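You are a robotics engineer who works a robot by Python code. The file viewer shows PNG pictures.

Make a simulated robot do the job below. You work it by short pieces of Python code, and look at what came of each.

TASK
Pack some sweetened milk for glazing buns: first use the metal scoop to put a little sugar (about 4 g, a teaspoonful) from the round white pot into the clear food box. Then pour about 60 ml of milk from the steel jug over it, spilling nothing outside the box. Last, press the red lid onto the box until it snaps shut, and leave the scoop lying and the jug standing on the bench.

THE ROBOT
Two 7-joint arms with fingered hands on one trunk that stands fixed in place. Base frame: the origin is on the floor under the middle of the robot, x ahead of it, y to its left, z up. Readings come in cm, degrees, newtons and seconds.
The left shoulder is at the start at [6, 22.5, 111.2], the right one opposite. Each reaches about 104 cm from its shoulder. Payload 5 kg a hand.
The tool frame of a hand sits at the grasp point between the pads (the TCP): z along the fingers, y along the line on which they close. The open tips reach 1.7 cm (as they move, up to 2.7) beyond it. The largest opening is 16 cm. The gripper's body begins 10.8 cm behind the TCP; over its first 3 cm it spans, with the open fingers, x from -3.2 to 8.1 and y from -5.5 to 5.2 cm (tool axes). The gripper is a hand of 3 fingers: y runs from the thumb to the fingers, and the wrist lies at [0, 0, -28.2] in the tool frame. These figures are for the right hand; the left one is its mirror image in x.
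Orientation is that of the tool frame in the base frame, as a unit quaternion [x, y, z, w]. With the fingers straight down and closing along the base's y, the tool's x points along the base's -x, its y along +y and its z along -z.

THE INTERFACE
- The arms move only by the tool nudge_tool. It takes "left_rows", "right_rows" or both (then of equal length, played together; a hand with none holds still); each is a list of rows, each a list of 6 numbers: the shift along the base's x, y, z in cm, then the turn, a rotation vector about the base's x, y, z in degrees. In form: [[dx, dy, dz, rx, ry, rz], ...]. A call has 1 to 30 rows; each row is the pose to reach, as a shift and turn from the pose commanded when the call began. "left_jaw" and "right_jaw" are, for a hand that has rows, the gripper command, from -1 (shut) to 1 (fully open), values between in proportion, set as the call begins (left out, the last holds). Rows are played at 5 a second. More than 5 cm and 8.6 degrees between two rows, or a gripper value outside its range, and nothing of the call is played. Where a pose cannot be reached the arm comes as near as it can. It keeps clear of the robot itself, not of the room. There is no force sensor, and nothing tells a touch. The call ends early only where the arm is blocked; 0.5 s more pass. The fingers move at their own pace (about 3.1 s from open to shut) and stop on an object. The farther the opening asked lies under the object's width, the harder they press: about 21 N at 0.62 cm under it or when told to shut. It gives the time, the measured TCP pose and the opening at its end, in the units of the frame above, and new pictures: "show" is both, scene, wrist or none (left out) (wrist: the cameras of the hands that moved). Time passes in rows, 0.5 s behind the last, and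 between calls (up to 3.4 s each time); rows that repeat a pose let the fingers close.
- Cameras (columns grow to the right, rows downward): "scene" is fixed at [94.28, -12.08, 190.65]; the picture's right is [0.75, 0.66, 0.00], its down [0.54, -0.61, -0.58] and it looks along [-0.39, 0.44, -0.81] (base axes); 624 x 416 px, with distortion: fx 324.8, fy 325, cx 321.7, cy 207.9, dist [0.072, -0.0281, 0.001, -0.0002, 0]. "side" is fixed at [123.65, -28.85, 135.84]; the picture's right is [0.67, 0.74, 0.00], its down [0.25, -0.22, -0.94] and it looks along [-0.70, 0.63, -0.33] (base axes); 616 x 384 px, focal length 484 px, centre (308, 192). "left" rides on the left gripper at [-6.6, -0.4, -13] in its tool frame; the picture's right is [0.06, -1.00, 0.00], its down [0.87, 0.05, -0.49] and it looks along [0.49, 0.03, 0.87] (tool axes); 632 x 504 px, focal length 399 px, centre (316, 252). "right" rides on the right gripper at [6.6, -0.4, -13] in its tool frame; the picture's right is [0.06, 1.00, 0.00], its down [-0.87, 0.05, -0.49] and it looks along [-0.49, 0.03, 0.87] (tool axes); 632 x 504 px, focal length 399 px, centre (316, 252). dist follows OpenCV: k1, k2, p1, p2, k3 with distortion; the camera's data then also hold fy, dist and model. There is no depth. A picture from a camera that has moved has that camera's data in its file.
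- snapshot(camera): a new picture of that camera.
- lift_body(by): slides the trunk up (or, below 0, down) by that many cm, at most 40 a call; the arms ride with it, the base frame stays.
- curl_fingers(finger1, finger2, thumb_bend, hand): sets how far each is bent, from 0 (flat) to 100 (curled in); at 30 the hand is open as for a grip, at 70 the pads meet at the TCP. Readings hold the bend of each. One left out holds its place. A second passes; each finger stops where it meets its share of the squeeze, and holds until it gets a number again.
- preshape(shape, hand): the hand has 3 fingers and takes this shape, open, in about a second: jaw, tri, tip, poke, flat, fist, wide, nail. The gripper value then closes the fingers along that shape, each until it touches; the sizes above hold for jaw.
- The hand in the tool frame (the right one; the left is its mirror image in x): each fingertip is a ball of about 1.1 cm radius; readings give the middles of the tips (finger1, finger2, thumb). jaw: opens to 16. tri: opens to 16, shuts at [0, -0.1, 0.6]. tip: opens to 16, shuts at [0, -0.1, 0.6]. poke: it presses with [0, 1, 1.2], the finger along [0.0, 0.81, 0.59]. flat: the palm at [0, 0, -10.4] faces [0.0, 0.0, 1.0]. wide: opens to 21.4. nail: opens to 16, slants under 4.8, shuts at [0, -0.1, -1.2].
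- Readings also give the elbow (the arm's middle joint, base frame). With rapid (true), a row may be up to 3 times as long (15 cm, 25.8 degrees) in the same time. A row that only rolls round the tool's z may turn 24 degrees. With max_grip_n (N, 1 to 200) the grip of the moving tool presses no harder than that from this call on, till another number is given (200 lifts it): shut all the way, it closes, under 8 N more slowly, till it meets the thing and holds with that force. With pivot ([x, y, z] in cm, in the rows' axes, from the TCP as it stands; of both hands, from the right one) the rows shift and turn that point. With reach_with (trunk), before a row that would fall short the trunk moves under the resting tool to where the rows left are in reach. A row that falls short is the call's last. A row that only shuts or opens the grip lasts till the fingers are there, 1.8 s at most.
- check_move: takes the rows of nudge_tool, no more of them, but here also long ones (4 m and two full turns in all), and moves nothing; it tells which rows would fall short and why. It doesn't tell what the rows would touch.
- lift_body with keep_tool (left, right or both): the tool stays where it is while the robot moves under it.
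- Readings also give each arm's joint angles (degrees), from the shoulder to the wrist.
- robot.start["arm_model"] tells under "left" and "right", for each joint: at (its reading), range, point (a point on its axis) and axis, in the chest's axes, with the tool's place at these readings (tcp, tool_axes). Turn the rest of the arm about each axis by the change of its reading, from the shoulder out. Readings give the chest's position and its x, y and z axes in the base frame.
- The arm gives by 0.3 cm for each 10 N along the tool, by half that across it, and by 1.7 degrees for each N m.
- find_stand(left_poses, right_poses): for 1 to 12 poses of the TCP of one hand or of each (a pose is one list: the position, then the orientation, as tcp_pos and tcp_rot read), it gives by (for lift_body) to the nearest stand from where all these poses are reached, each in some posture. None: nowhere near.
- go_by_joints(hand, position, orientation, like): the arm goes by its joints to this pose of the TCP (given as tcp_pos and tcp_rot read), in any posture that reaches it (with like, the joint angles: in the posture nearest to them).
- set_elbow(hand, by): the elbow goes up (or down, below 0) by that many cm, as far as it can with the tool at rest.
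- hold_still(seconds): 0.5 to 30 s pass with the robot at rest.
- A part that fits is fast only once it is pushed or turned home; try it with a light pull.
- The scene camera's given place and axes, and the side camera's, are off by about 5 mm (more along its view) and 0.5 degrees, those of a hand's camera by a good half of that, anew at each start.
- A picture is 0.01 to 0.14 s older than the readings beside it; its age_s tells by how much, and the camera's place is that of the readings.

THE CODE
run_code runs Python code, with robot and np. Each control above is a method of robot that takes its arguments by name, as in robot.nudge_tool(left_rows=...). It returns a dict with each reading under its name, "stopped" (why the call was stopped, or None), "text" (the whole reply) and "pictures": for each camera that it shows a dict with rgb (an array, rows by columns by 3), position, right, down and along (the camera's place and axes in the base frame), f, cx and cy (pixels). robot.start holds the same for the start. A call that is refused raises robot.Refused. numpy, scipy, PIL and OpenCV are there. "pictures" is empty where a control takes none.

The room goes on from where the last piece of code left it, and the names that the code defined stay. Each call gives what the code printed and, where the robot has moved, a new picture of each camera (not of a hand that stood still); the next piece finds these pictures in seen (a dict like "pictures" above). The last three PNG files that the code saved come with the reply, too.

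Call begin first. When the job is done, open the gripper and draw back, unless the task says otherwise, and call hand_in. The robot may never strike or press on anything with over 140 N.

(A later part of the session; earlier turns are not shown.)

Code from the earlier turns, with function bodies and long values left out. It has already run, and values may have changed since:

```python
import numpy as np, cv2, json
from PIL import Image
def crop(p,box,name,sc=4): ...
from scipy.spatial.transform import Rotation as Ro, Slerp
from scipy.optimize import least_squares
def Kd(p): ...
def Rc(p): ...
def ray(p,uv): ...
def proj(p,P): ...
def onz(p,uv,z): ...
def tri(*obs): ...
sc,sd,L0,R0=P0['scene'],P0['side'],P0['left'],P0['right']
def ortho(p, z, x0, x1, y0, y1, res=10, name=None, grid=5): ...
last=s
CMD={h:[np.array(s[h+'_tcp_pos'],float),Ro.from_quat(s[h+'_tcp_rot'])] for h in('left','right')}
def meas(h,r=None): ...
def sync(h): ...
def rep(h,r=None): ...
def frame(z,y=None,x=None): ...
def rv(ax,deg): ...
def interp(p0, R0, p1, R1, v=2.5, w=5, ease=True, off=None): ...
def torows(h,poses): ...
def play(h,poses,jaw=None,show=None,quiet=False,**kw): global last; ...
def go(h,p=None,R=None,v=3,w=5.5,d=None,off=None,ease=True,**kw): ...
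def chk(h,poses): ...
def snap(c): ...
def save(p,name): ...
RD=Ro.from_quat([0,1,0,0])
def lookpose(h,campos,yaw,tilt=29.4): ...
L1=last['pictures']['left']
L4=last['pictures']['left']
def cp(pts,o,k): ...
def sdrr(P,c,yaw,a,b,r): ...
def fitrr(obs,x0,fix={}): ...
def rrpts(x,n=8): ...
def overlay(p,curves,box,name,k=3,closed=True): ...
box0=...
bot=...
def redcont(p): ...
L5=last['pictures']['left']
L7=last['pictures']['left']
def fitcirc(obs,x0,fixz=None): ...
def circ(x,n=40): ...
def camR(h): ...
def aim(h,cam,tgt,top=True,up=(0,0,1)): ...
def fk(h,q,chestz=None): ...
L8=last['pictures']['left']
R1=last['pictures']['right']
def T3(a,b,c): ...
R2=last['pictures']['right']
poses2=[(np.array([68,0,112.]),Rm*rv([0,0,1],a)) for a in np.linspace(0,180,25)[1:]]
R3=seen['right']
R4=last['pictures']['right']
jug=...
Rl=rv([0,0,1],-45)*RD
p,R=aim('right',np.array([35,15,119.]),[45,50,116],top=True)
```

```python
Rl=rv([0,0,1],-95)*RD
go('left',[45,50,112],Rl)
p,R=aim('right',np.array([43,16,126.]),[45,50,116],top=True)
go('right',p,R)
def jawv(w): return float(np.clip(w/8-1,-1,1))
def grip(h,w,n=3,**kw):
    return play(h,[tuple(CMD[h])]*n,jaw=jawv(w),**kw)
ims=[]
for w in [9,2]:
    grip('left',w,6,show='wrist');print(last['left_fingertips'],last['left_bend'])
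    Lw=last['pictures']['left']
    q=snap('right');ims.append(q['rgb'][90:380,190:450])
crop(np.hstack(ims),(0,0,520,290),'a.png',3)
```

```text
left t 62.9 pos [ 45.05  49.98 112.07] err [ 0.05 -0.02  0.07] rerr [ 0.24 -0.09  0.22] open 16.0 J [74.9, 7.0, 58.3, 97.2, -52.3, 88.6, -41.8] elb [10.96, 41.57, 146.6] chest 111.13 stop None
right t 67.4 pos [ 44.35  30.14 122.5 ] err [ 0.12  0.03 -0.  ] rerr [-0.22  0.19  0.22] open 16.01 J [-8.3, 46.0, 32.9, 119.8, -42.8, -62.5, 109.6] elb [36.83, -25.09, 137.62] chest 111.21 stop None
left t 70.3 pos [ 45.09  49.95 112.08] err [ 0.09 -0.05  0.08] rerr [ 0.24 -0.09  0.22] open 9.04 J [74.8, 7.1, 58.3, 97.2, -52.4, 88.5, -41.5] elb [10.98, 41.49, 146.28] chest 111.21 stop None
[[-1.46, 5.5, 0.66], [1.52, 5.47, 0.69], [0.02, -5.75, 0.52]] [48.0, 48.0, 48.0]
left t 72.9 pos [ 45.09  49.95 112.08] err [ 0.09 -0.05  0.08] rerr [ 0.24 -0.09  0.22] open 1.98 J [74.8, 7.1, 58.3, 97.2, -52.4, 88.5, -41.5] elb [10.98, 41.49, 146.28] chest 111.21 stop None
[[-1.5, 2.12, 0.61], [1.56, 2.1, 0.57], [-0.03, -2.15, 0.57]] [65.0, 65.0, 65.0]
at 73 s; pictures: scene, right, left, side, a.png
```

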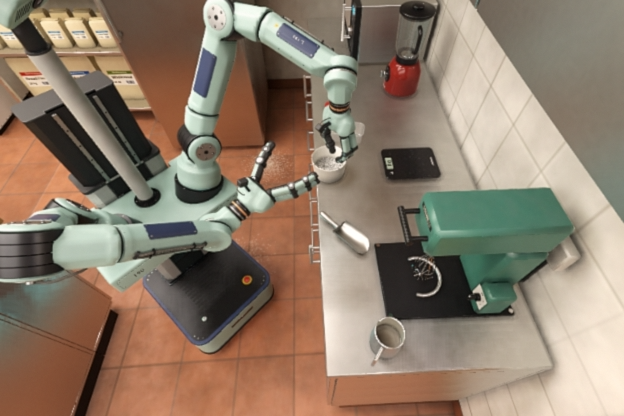

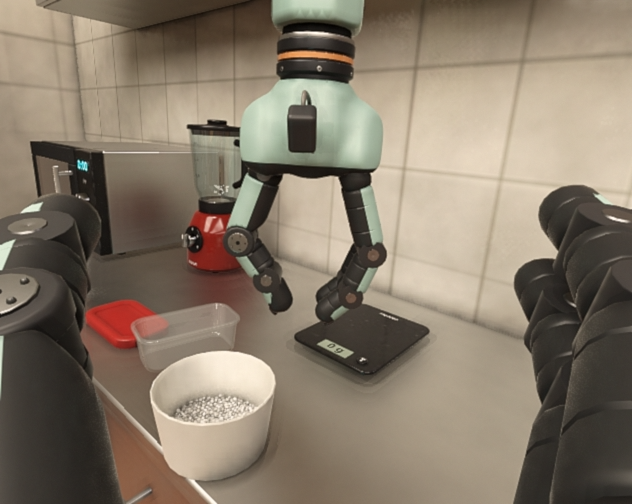

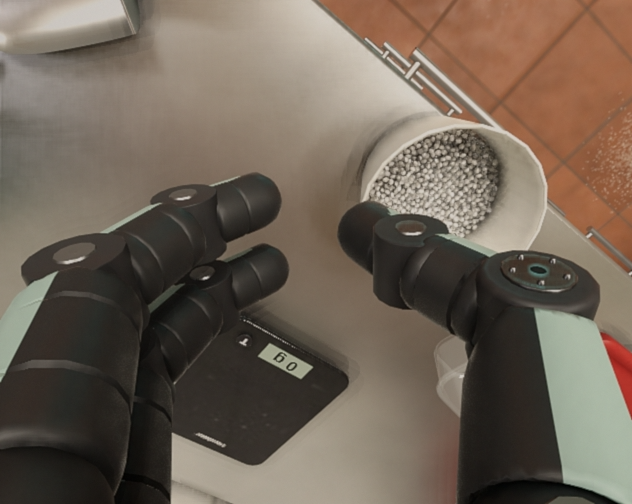

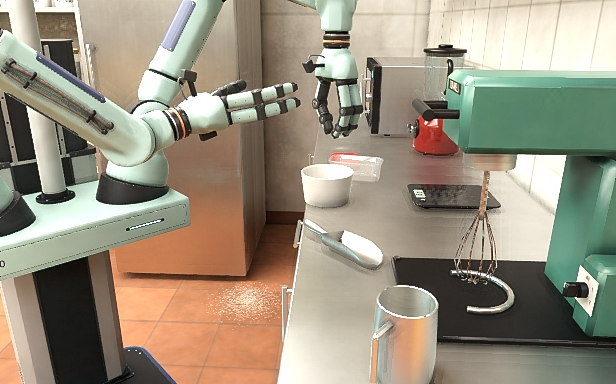

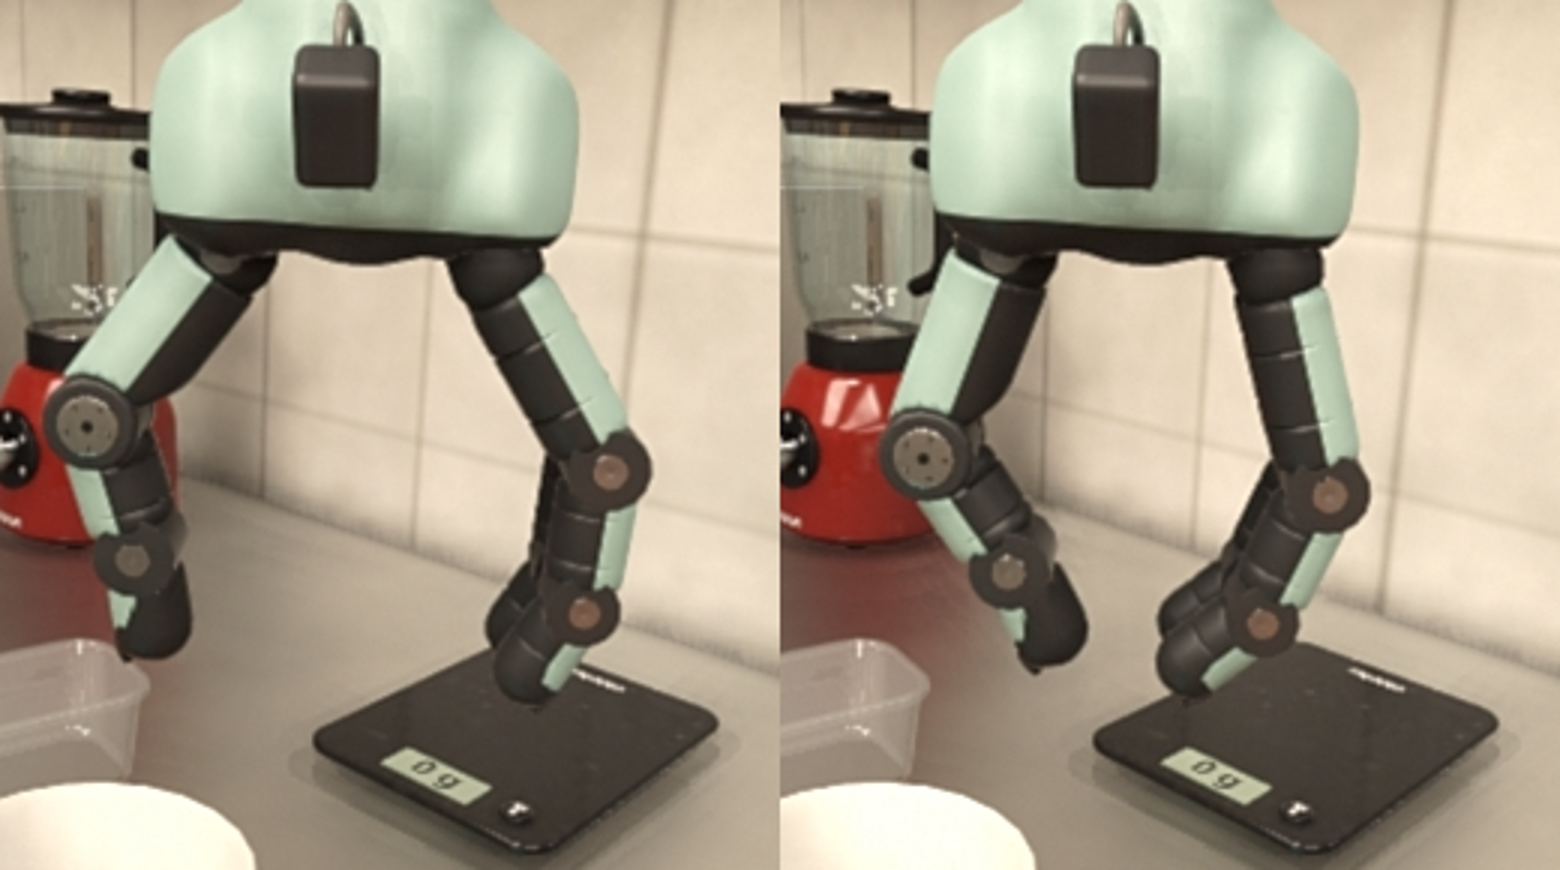

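```python
def Rfw(yaw,tilt): # left hand, camera on top, tilt from vertical toward yaw
    return rv([0,0,1],yaw)*RD*rv([0,1,0],-tilt)
def dirv(yaw): return np.array([np.cos(np.radians(yaw)),np.sin(np.radians(yaw)),0])
BALL=np.array([0,0,0.6])
Rg=Rfw(32,40);bc=np.array([27.38,76.62,93.35])+0.5*dirv(32)
pg=bc-Rg.apply(BALL)
Rp=Rfw(-10,40);pp=np.array([59.2,82.9,93.35+1.4])+0.5*dirv(-10)-Rp.apply(BALL)
chk('left',[(np.array([35,62,114]),Rfw(-30,20)),(pg+[0,0,9],Rg),(pg,Rg),(pg+[0,0,9],Rg),(pp+[0,0,7],Rp),(pp,Rp)])
go('left',[35,62,114],Rfw(-30,20),jaw=jawv(11.5))
go('left',pg+[0,0,8],Rg,show='wrist');L9=last['pictures']['left']
overlay(L9,[rrpts(box0),rrpts(bot),[pg+Rg.apply([1.5,6.85,.6])],[pg+Rg.apply([-1.5,6.85,.6])],[pg+Rg.apply([0,-6.85,.6])]],(100,100,532,504),'a.png',2)
```

```text
every row is in reach
left fingertips at the last pose, as now bent (base frame): [[61.2, 84.7, 95.8], [58.9, 85.1, 93.9], [59.3, 80.7, 95.0]]
left t 77.0 pos [ 35.09  61.9  114.14] err [ 0.09 -0.1   0.14] rerr [-0.01 -0.03 -0.02] open 11.27 J [94.4, -2.9, 35.7, 94.6, -12.2, 84.0, -28.1] elb [8.11, 37.62, 148.56] chest 111.21 stop None
left t 80.9 pos [ 27.54  76.67 101.85] err [ 0.06 -0.01  0.04] rerr [ 0.12 -0.12  0.02] open 11.28 J [101.2, 2.1, 20.9, 116.2, 54.1, 33.8, -21.9] elb [6.26, 41.13, 147.02] chest 111.21 stop None
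at 81 s; pictures: scene, left, side, a.png
```

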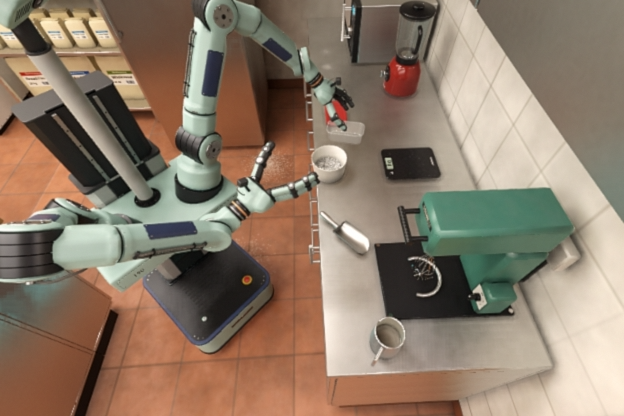

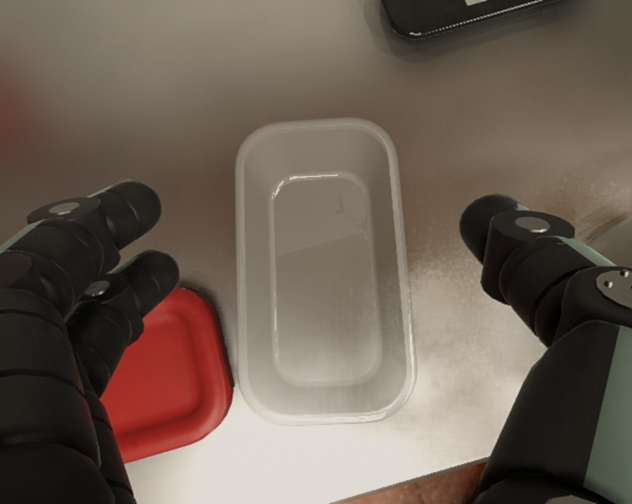

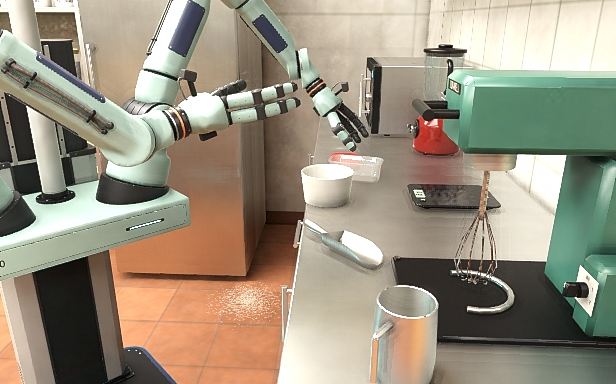

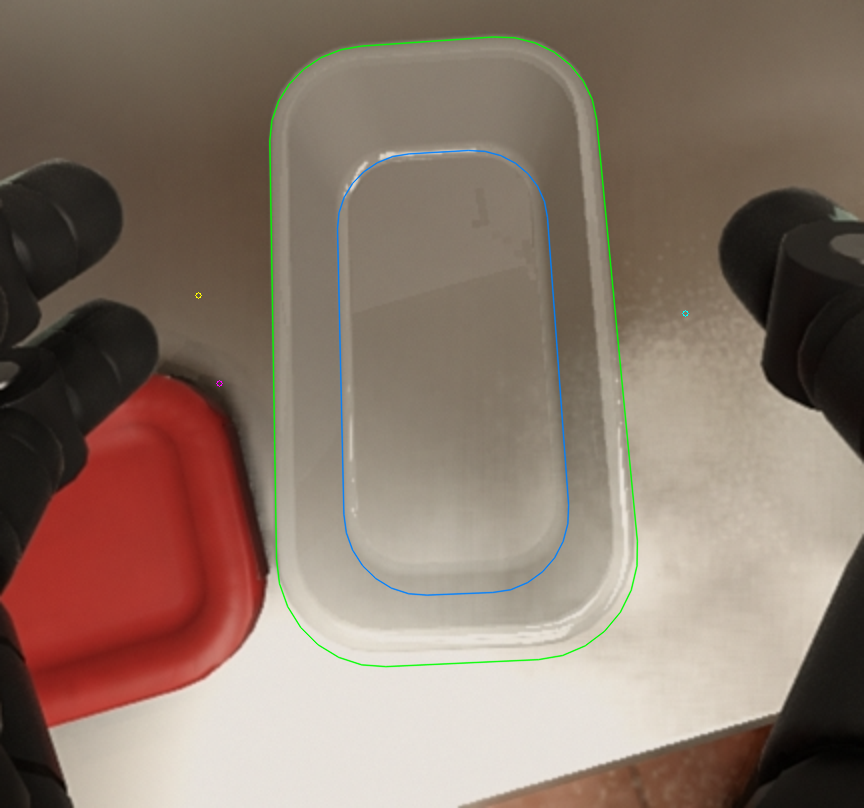

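```python
pg=pg+0.4*dirv(32)
go('left',pg,Rg,v=1.5)
grip('left',0,10,max_grip_n=8,show='wrist');print(last['left_fingertips'],last['left_bend'])
q=snap('right');crop(q,(90,250,330,430),'a.png',4)
```

```text
left t 83.0 pos [27.89 76.8  93.87] err [ 0.07 -0.09  0.06] rerr [ 0.15 -0.11 -0.08] open 11.28 J [100.6, 11.6, 22.0, 118.4, 73.8, 26.2, -42.0] elb [5.37, 46.59, 143.26] chest 111.21 stop None
left t 86.8 pos [27.89 76.8  93.89] err [ 0.07 -0.09  0.08] rerr [ 0.15 -0.11 -0.08] open 7.5 J [100.6, 11.6, 22.1, 118.4, 73.9, 26.1, -42.1] elb [5.37, 46.59, 143.26] chest 111.21 stop None
[[-1.48, 4.67, 0.56], [1.44, 4.57, 0.72], [-0.06, -5.15, 0.52]] [52.0, 52.0, 51.0]
at 87 s; pictures: scene, left, side, a.png
```

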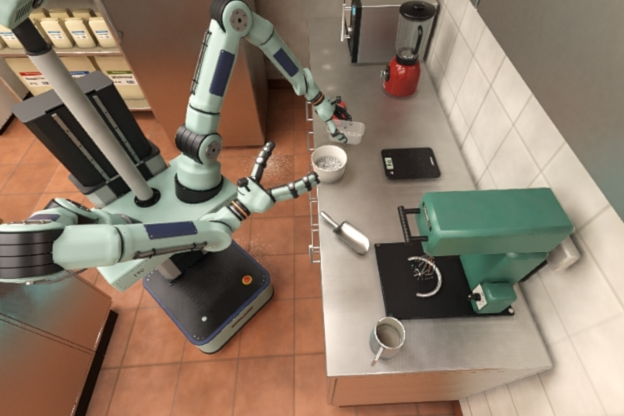

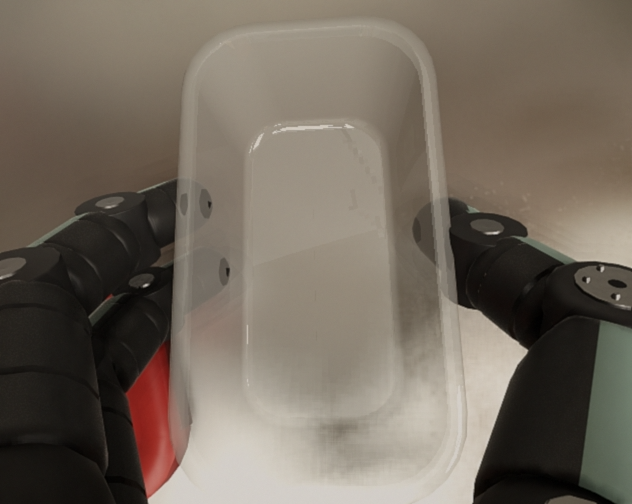

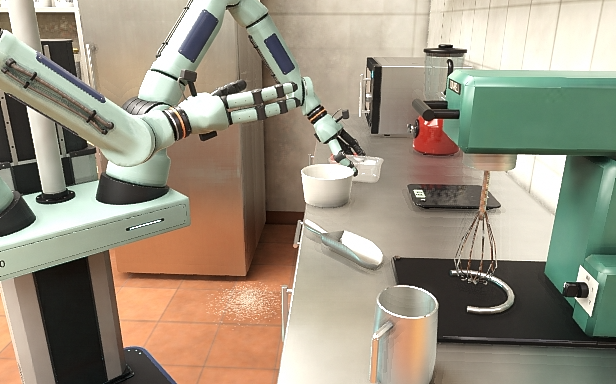

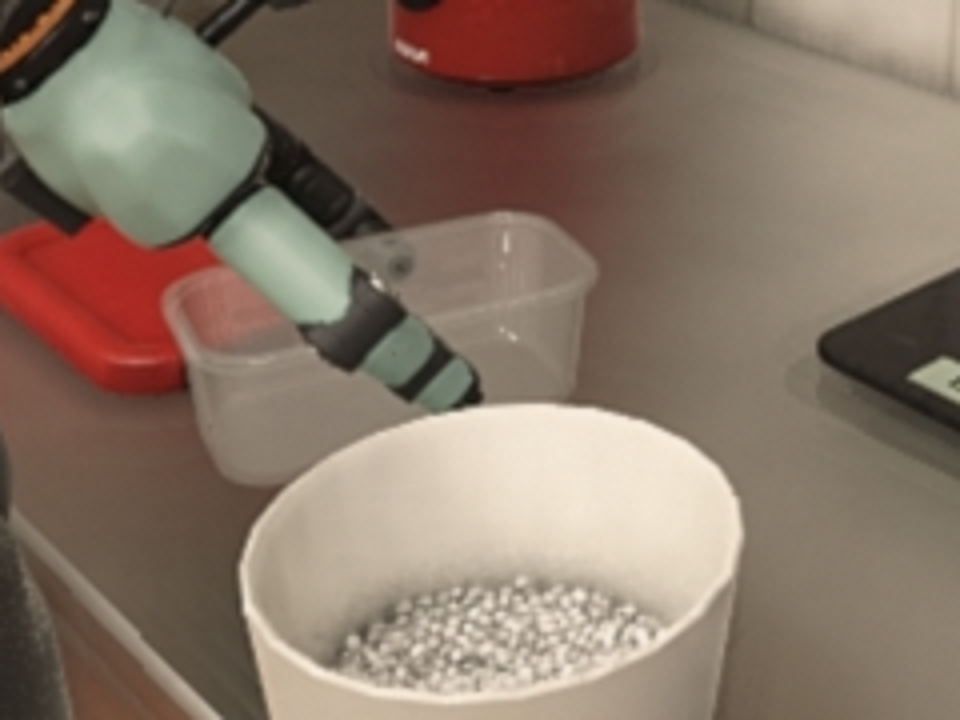

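```python
L10=seen['left']
go('left',pg+[0,0,7],Rg,v=1.5,show='wrist');L11=last['pictures']['left']
pp=np.array([59.2,82.9,93.35+1.4])+0.9*dirv(-10)-Rp.apply(BALL)
go('left',pp+[0,0,6],Rp,v=2.5)
go('left',pp+[0,0,1.5],Rp,v=1.5,show='wrist')
save(L11,'b.png')
q=snap('right');crop(q,(240,240,480,420),'a.png',4)
```

```text
left t 88.6 pos [ 27.7   76.75 100.95] err [-0.12 -0.14  0.14] rerr [ 0.12 -0.   -0.07] open 7.5 J [98.4, 3.1, 18.7, 116.6, 56.6, 32.4, -23.9] elb [6.41, 41.7, 146.75] chest 111.21 stop None
left t 92.8 pos [ 59.76  82.88 101.32] err [0.05 0.07 0.11] rerr [-0.1  -0.03  0.2 ] open 7.47 J [62.2, 46.0, 14.5, 38.5, -5.2, 76.8, -6.3] elb [21.71, 56.76, 125.6] chest 111.2 stop None
left t 94.3 pos [59.72 82.94 96.81] err [0.01 0.13 0.1 ] rerr [-0.1  -0.03  0.2 ] open 7.46 J [63.4, 48.0, 15.3, 41.9, -2.7, 71.2, -7.3] elb [21.17, 57.61, 124.39] chest 111.2 stop None
at 94 s; pictures: scene, left, side, b.png, a.png
```

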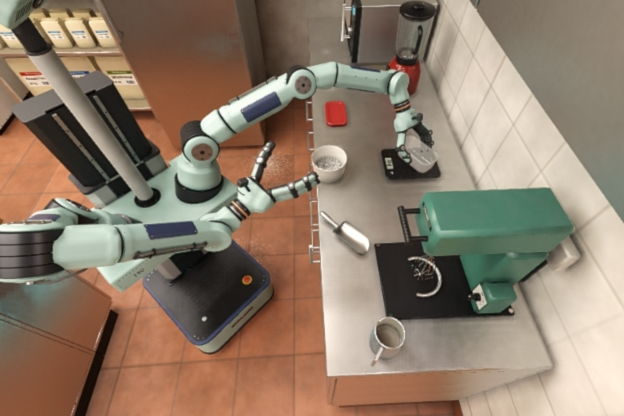

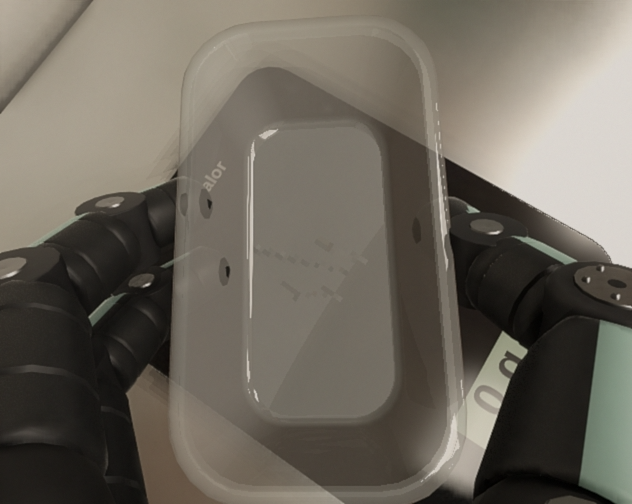

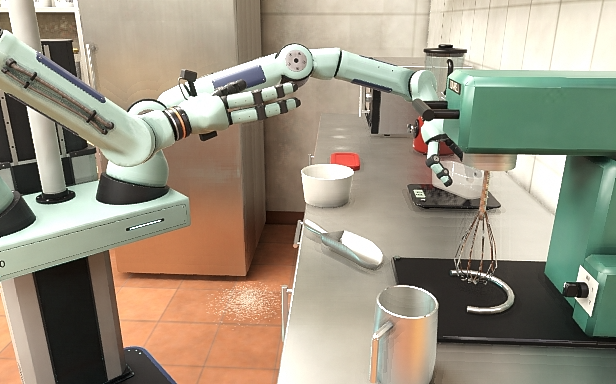

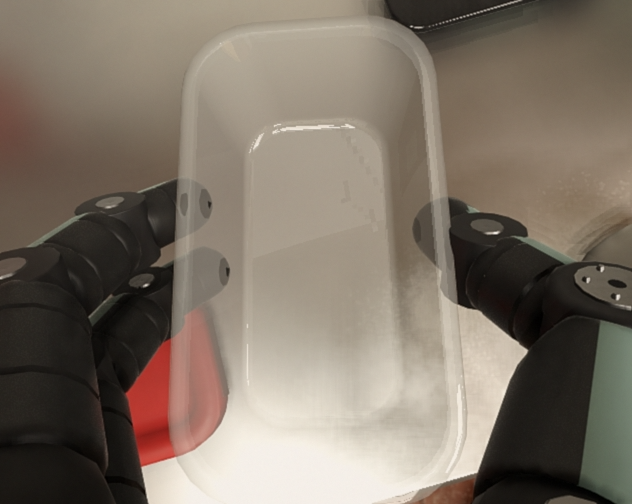

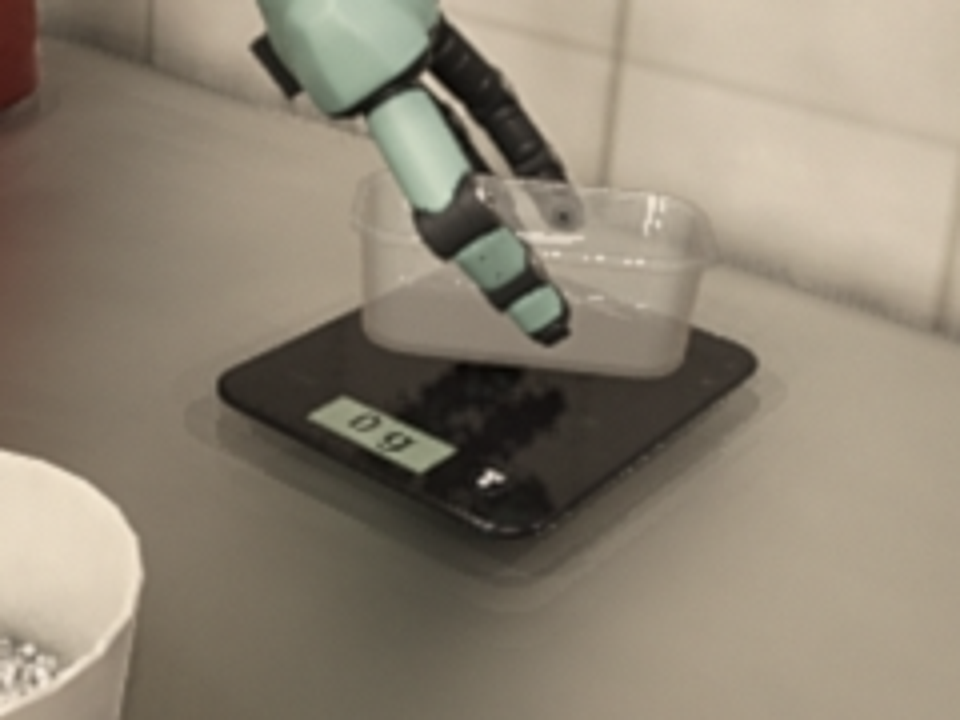

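```python
DISP=np.array([52.04,75.69,91.3])
def disp(p,res=30):
    u=dirv(44.4);v=dirv(44.4-90)
    c=[DISP-4.5*v+2.2*u,DISP+4.5*v+2.2*u,DISP+4.5*v-2.2*u,DISP-4.5*v-2.2*u]
    W,H=int(9*res),int(4.4*res)
    M=cv2.getPerspectiveTransform(proj(p,c).astype('f4'),np.array([[0,0],[W,0],[W,H],[0,H]],'f4'))
    return cv2.warpPerspective(np.ascontiguousarray(p['rgb']),M,(W,H),flags=cv2.INTER_CUBIC)
ims=[]
for dz in [0.7,0.4,0.1]:
    go('left',pp+[0,0,dz],Rp,v=0.5);ims.append(disp(snap('right')))
Image.fromarray(np.hstack(ims)).save('a.png')
```

```text
left t 95.3 pos [59.74 82.77 96.09] err [ 0.03 -0.04  0.18] rerr [-0.05  0.08  0.09] open 7.46 J [63.7, 48.3, 15.5, 42.9, -2.2, 69.9, -7.4] elb [21.37, 57.7, 123.98] chest 111.2 stop None
left t 95.7 pos [59.72 82.84 95.78] err [0.01 0.03 0.17] rerr [-0.1  -0.03  0.2 ] open 7.46 J [63.7, 48.5, 15.5, 42.8, -2.1, 69.8, -7.5] elb [21.35, 57.36, 123.68] chest 111.2 stop None
left t 96.2 pos [59.77 82.67 95.65] err [ 0.06 -0.14  0.34] rerr [ 0.15 -0.16  0.17] open 7.46 J [63.8, 48.3, 15.6, 43.5, -1.8, 69.1, -7.6] elb [21.36, 57.83, 124.24] chest 111.21 stop None
at 96 s; pictures: scene, left, side, a.png
```

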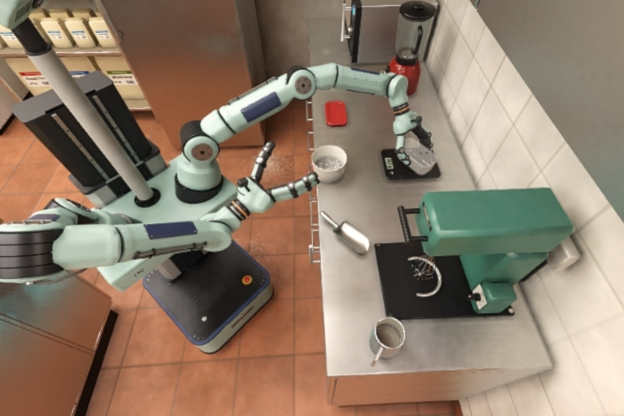

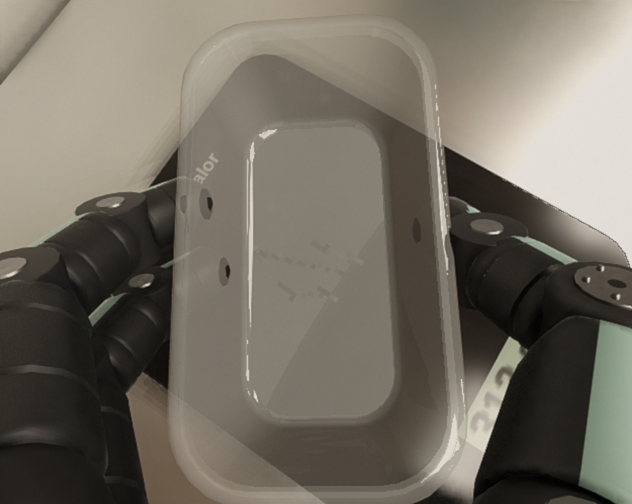

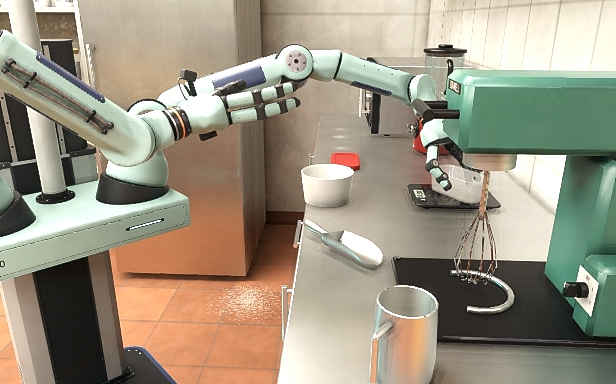

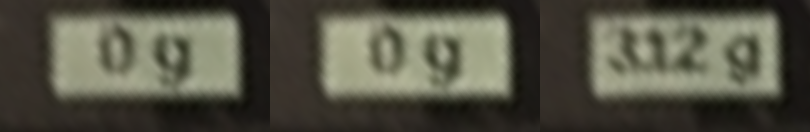

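```python
go('left',pp+[0,0,0.25],Rp,v=0.5)
grip('left',11.5,6)
go('left',pp+[0,0,8],Rp,v=1.5,show='wrist');L12=last['pictures']['left']
p,R=lookpose('left',[54,76,121],10,40)
go('left',p,R,show='wrist');L13=last['pictures']['left']
Image.fromarray(np.hstack([disp(L13),disp(snap('right'))])).save('a.png');save(L12,'b.png')
```

```text
left t 96.6 pos [59.79 82.69 95.67] err [ 0.08 -0.12  0.21] rerr [ 0.15 -0.16  0.17] open 7.46 J [63.8, 48.3, 15.6, 43.2, -1.9, 69.3, -7.6] elb [21.34, 57.65, 123.97] chest 111.2 stop None
left t 99.4 pos [59.78 82.69 95.61] err [ 0.07 -0.12  0.15] rerr [-0.08  0.12  0.2 ] open 11.25 J [63.7, 48.5, 15.5, 43.0, -2.0, 69.6, -7.5] elb [21.42, 57.25, 123.99] chest 111.2 stop None
left t 101.2 pos [ 59.78  82.82 103.15] err [ 0.07  0.01 -0.06] rerr [-0.1  -0.03  0.2 ] open 11.26 J [61.2, 45.4, 13.3, 36.8, -5.5, 79.2, -6.2] elb [22.0, 56.42, 125.85] chest 111.2 stop None
left t 102.8 pos [ 57.33  77.01 106.88] err [0.15 0.04 0.08] rerr [ 0.09 -0.03  0.16] open 11.26 J [61.2, 21.9, 13.7, 78.2, 5.4, 42.3, 22.1] elb [16.06, 49.95, 139.19] chest 111.17 stop None
at 103 s; pictures: scene, left, side, a.png, b.png
```

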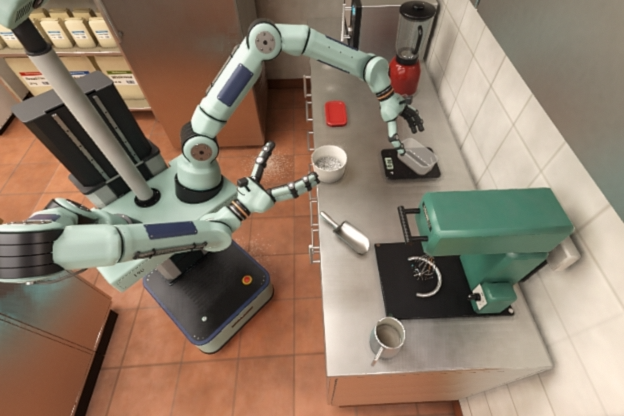

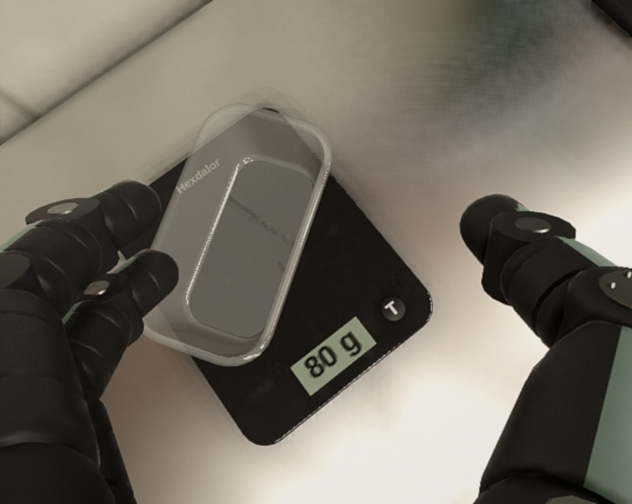

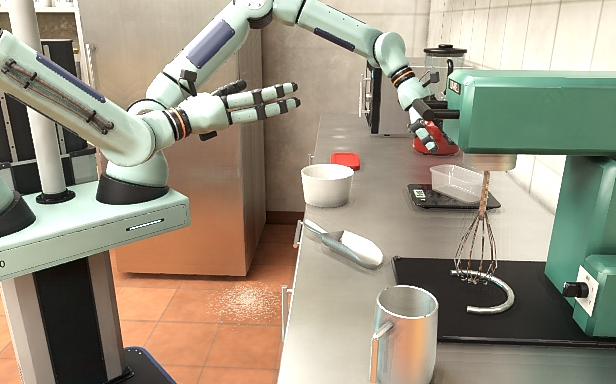

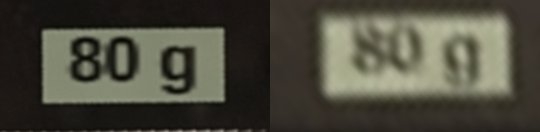

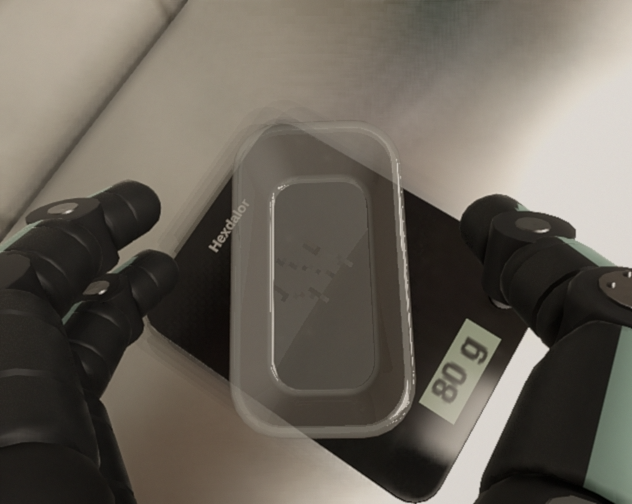

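```python
box1=fitrr([(L12,[(300,121),(345,120),(385,133),(401,175),(408,290),(415,385),(400,422),(350,436),(280,438),(238,420),(229,380),(231,280),(233,175),(248,135)]),
 (L13,[(238,103),(275,109),(318,129),(332,160),(305,245),(272,340),(240,366),(190,354),(152,340),(165,215),(200,122)])],[59,83,97,-10,8,4.46,2.4])
# move right hand a little back
go('right',d=[0,-10,0])
Rs=rv([0,0,1],-1.3)*rv([1,0,0],12)*RD
hc=np.array([53.0,38.23,92.57]);ps=hc-Rs.apply(BALL)
print(Rs.as_matrix())
go('left',[50,55,114],Rfw(0,20),jaw=jawv(5))
go('left',ps-Rs.apply([0,0,10]),Rs,show='wrist');L14=last['pictures']['left']
go('left',ps-Rs.apply([0,0,4]),Rs,v=1.5,show='wrist');L15=last['pictures']['left']
def balls(p,h,r=None):
    r=r or last;P,R=meas(h,r);out=[]
    for t in r[h+'_fingertips']:
        c=P+R.apply(t);v=c-p['position'];F=frame(v,y=p['down'])
        a=np.linspace(0,2*np.pi,30);out.append(c+F.apply(np.stack([1.1*np.cos(a),1.1*np.sin(a),0*a],1)))
    return out
hl=np.array([[56.81,38.14,92.22],[49.07,38.32,92.97]]);bl=np.array([[56.86,41.8,93.01],[56.89,35.03,94.19]])
overlay(L15,[hl,bl,[hc]]+balls(L15,'left'),(120,20,520,420),'a.png',2)
overlay(L14,[hl,bl,[hc]],(120,20,520,420),'b.png',2)
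```

```text
{'cx': 59.51, 'cy': 82.99, 'z': 96.68, 'yaw': -10.79, 'a': 8.32, 'b': 4.62, 'r': 2.61} rms 0.08
right t 104.2 pos [ 44.26  20.18 122.5 ] err [ 0.03  0.07 -0.  ] rerr [-0.27  0.27  0.05] open 16.01 J [4.3, 37.5, 33.3, 128.7, -51.6, -67.7, 117.5] elb [33.25, -32.54, 139.22] chest 111.3 stop None
[[-1.    0.02  0.  ]
 [ 0.02  0.98  0.21]
 [ 0.    0.21 -0.98]]
left t 107.1 pos [ 50.    55.03 113.98] err [ 0.    0.03 -0.02] rerr [0.11 0.08 0.02] open 5.05 J [42.2, 0.9, 11.6, 98.0, -24.7, 63.1, 41.6] elb [9.87, 38.33, 148.26] chest 111.3 stop None
left t 110.0 pos [ 53.02  36.08 103.12] err [0.07 0.05 0.18] rerr [0.17 0.   0.15] open 5.05 J [18.9, 18.0, 22.3, 107.1, -65.5, 77.1, 91.8] elb [21.33, 38.58, 144.89] chest 111.21 stop None
left t 111.5 pos [52.9  37.14 97.11] err [-0.08 -0.13  0.04] rerr [0.06 0.02 0.03] open 5.05 J [20.6, 21.9, 19.9, 110.5, -67.0, 68.4, 97.9] elb [23.62, 39.4, 143.23] chest 111.21 stop None
at 112 s; pictures: scene, right, left, side, a.png, b.png
```

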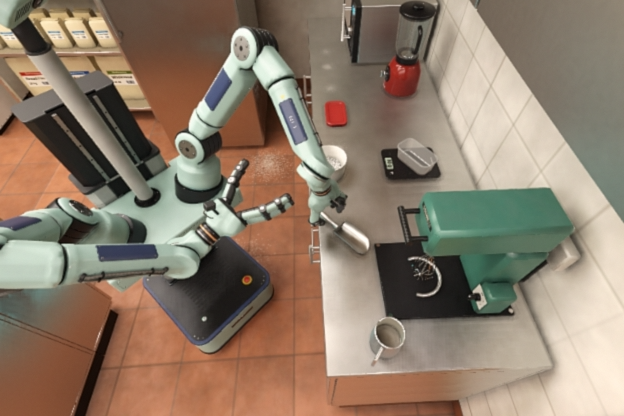

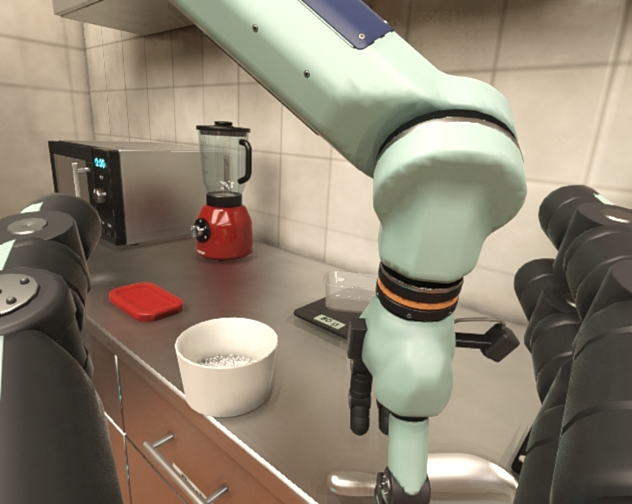

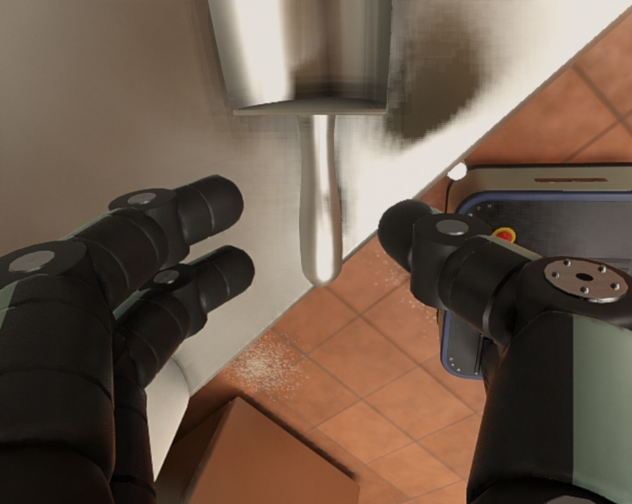

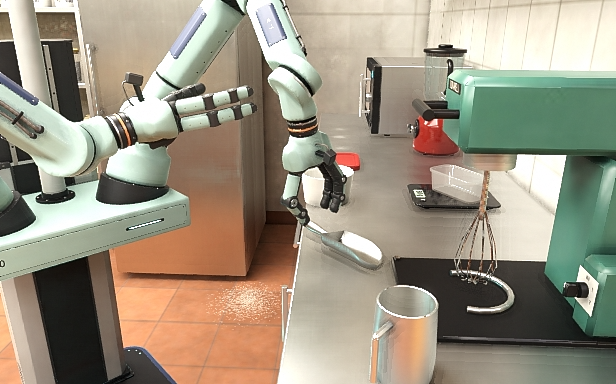

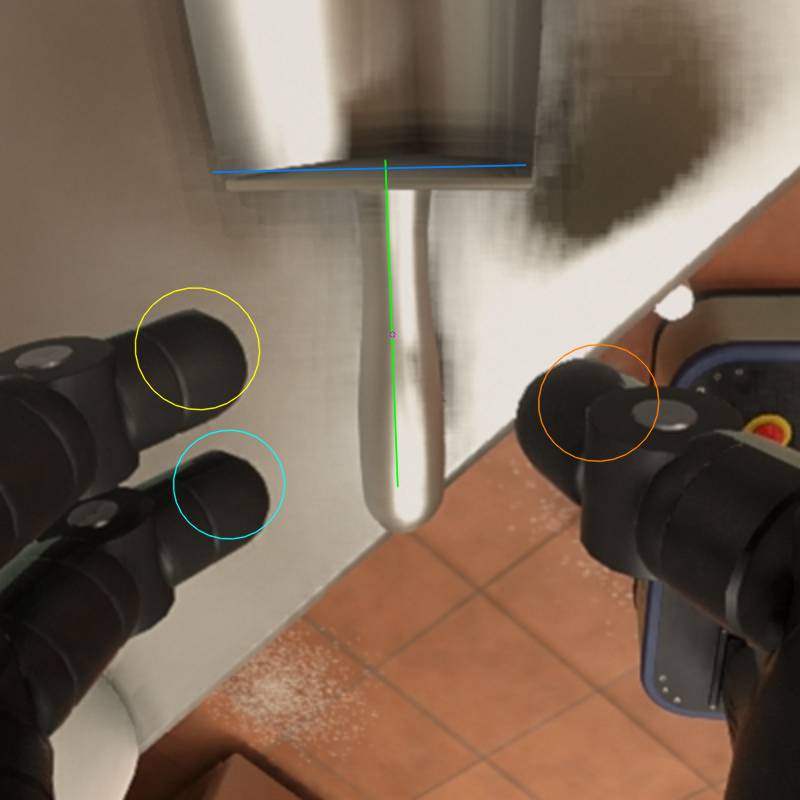

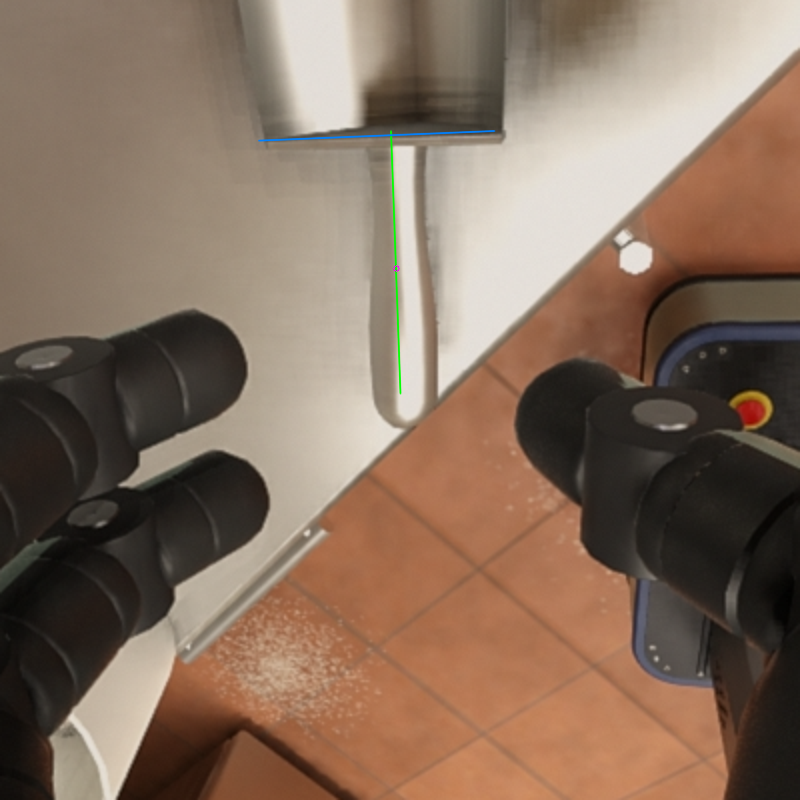

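```python
go('right',d=[0,-8,0])
def subpix(p,pts,w=4):
    g=cv2.cvtColor(p['rgb'],cv2.COLOR_RGB2GRAY).astype('f4')
    c=np.array(pts,'f4').reshape(-1,1,2).copy()
    cv2.cornerSubPix(g,c,(w,w),(-1,-1),(3,40,0.01));return c[:,0]
views={'L5':(L5,[(296,243),(365,239),(367,268),(298,271)]),'L13':(L13,[(291,365),(357,316),(377,343),(309,396)]),
'L12':(L12,[(419,401),(466,319),(501,337),(454,425)]),'Lw':(Lw,[(300,380),(258,360),(270,344),(311,363)]),'L1':(L1,[(526,40),(590,36),(591,62),(527,66)]),'L4':(L4,[(529,99),(577,94),(585,104),(535,109)])}
OBS=[]
for k,(p,pts) in views.items():
    c=subpix(p,pts,3);print(k,(c-pts).ravel())
    for i in range(4):OBS.append((p,'d%d'%i,c[i]))
for p,uv in [(L7,cp([(238,611)],(200,40),3)[0]),(L8,cp([(267,527)],(200,100),3)[0]),(L14,cp([(266,146)],(120,20),2)[0]),(L15,cp([(227,185)],(120,20),2)[0])]:OBS.append((p,'sl',uv))
for p,uv in [(L7,cp([(510,598)],(200,40),3)[0]),(L8,cp([(515,408)],(200,100),3)[0]),(L14,cp([(504,138)],(120,20),2)[0]),(L15,cp([(532,183)],(120,20),2)[0])]:OBS.append((p,'sr',uv))
for p,uv in [(L7,(400,305)),(L14,cp([(636,257)],(120,20),2)[0]),(L15,cp([(675,302)],(120,20),2)[0])]:OBS.append((p,'knob',uv))
for p,uv in [(L7,(438,408)),(L0,(447,129.5)),(L14,cp([(752,410)],(120,20),2)[0])]:OBS.append((p,'estop',uv))
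def corr(p,x):
    q=dict(p);M=Rc(p).T;q['position']=np.array(p['position'])+M@x[:3]
    M2=M@Ro.from_rotvec(np.radians(x[3:6])).as_matrix();q['right'],q['down'],q['along']=M2.T;return q
def ba(OBS,extra=None):
    ids=sorted({o[1] for o in OBS});vs=list({id(o[0]):o[0] for o in OBS}.values());vi={id(v):i for i,v in enumerate(vs)}
    X0=np.array([tri(*[(o[0],o[2]) for o in OBS if o[1]==k])[0] for k in ids])
    def f(x):
        m=x[:6];n=x[6:6+6*len(vs)].reshape(-1,6);X=x[6+6*len(vs):].reshape(-1,3)
        cs=[corr(v,m+n[i]) for i,v in enumerate(vs)]
        r=[(proj(cs[vi[id(p)]],X[ids.index(k)])[0]-uv)/0.7 for p,k,uv in OBS]
        return np.concatenate(r+[m/[.3,.3,.3,.3,.3,.3],(n/[.08,.08,.08,.13,.13,.13]).ravel()]+([extra(m)] if extra else []))
    r=least_squares(f,np.concatenate([np.zeros(6+6*len(vs)),X0.ravel()]),loss='soft_l1')
    sig=np.sqrt(np.diag(np.linalg.inv(r.jac.T@r.jac)))[:6]
    print('mount',r.x[:6],'+-',sig,'cost',r.cost,len(r.fun));X=r.x[6+6*len(vs):].reshape(-1,3)
    for k,x in zip(ids,X):print(k,x)
    return r.x[:6]
mL=ba(OBS)
overlay(corr(L15,mL),balls(L15,'left'),(120,20,520,420),'a.png',2)
```

```text
right t 112.7 pos [ 44.33  12.07 122.52] err [ 0.1  -0.04  0.02] rerr [-0.16  0.28 -0.06] open 16.01 J [14.4, 30.7, 32.0, 132.7, -60.1, -74.0, 126.7] elb [29.35, -37.44, 141.02] chest 111.2 stop None
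L5 [-0.34  0.36 -0.26  0.24 -0.46 -0.68 -0.71 -0.17]
L13 [-1.25  2.5  -1.75 -0.22 -0.65 -0.15  0.99 -0.4 ]
L12 [-0.7   0.5   0.27 -1.24 -0.01  1.96 -0.97 -0.57]
Lw [ 0.44 -1.31  0.    0.   -0.84 -1.49  0.    0.  ]
L1 [-0.82  0.07 -0.31 -0.45 -0.13 -0.48 -0.62 -0.4 ]
L4 [-0.55 -0.44  0.    0.   -1.91  0.76  1.5  -1.32]
mount [-0.01 -0.1  -0.49  0.11  0.15 -0.09] +- [0.16 0.16 0.23 0.2  0.2  0.19] cost 34.85584854692719 148
d0 [50.91 78.66 91.87]
d1 [55.16 74.45 91.99]
d2 [53.45 72.68 91.84]
d3 [49.2  76.94 91.83]
estop [16.69 12.71 25.33]
knob [50.01 30.37 80.18]
sl [56.96 41.68 92.83]
sr [56.96 34.78 94.05]
at 113 s; pictures: scene, right, side, a.png
```

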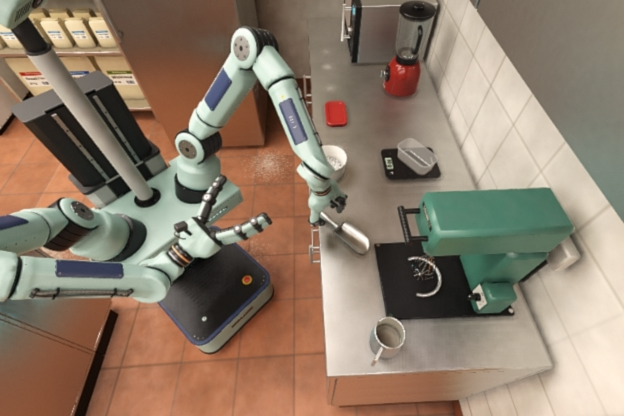

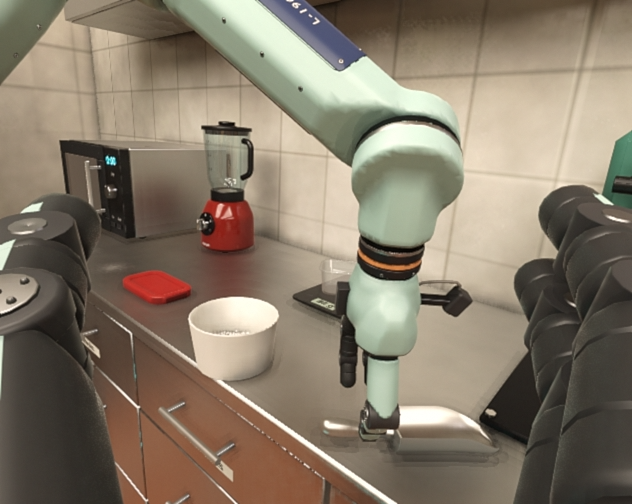

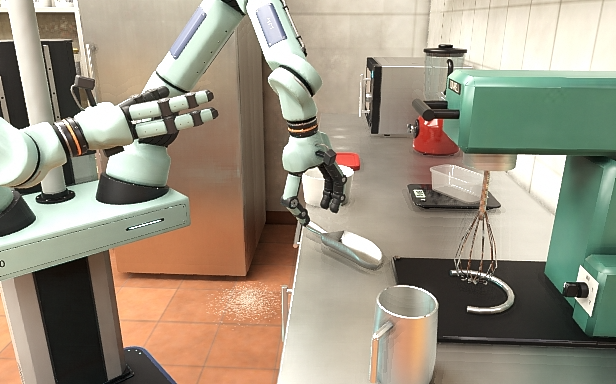

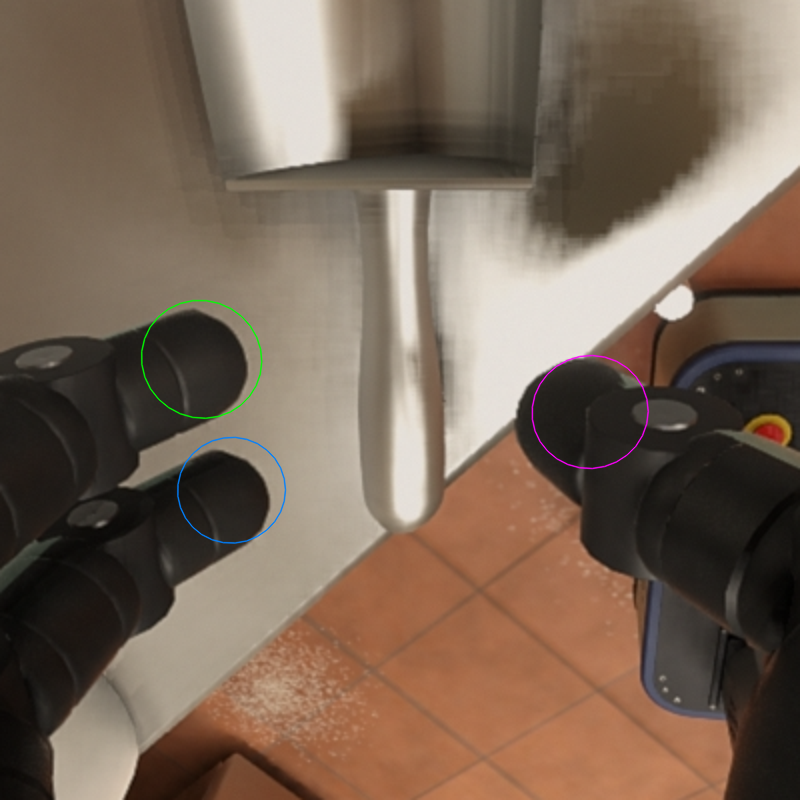

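```python
CL=lambda p:corr(p,mL)
def T4(a,b,c,d=None,e=None):
    o=[]
    if a:o.append((CL(L7),cp([a],(200,40),3)[0]))
    if b:o.append((CL(L8),cp([b],(200,100),3)[0]))
    if c:o.append((R1,cp([c],(130,170),3)[0]))
    if d:o.append((CL(L14),cp([d],(120,20),2)[0]))
    if e:o.append((CL(L15),cp([e],(120,20),2)[0]))
    return tri(*o)
print('end ball',T4((389,905),(540,740),(958,285),(405,394),(404,492)))
print('end ball L only',T4((389,905),(540,740),None,(405,394),(404,492)))
print('root',T4((383,608),(402,495),(618,257)))
print('tip',T4((370,140),(258,236),None))
print(onz(CL(L15),cp([(398,330)],(120,20),2)[0],92.55))
hc=np.array([52.9,38.12,92.55]);ps=hc-Rs.apply(BALL)
go('left',ps,Rs,v=1,show='wrist');L16=last['pictures']['left']
q=snap('right');crop(q,(300,370,520,490),'a.png',5)
crop(snap('side'),(280,190,400,280),'b.png',8)
```

```text
end ball (array([49.12, 38.15, 92.97]), [0.15, 0.08, 0.24, 0.14, 0.08])
end ball L only (array([49.16, 38.15, 92.88]), [0.09, 0.05, 0.07, 0.15])
root (array([56.89, 38.02, 92.29]), [0.08, 0.06, 0.06])
tip (array([69.98, 37.63, 90.52]), [0.03, 0.03])
[53.32 38.02 92.55]
left t 114.2 pos [52.94 38.08 93.29] err [0.04 0.08 0.15] rerr [0.06 0.02 0.03] open 5.05 J [23.0, 25.2, 19.9, 112.3, -70.0, 63.7, 102.6] elb [25.15, 40.8, 141.76] chest 111.17 stop None
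at 114 s; pictures: scene, left, side, a.png, b.png
```

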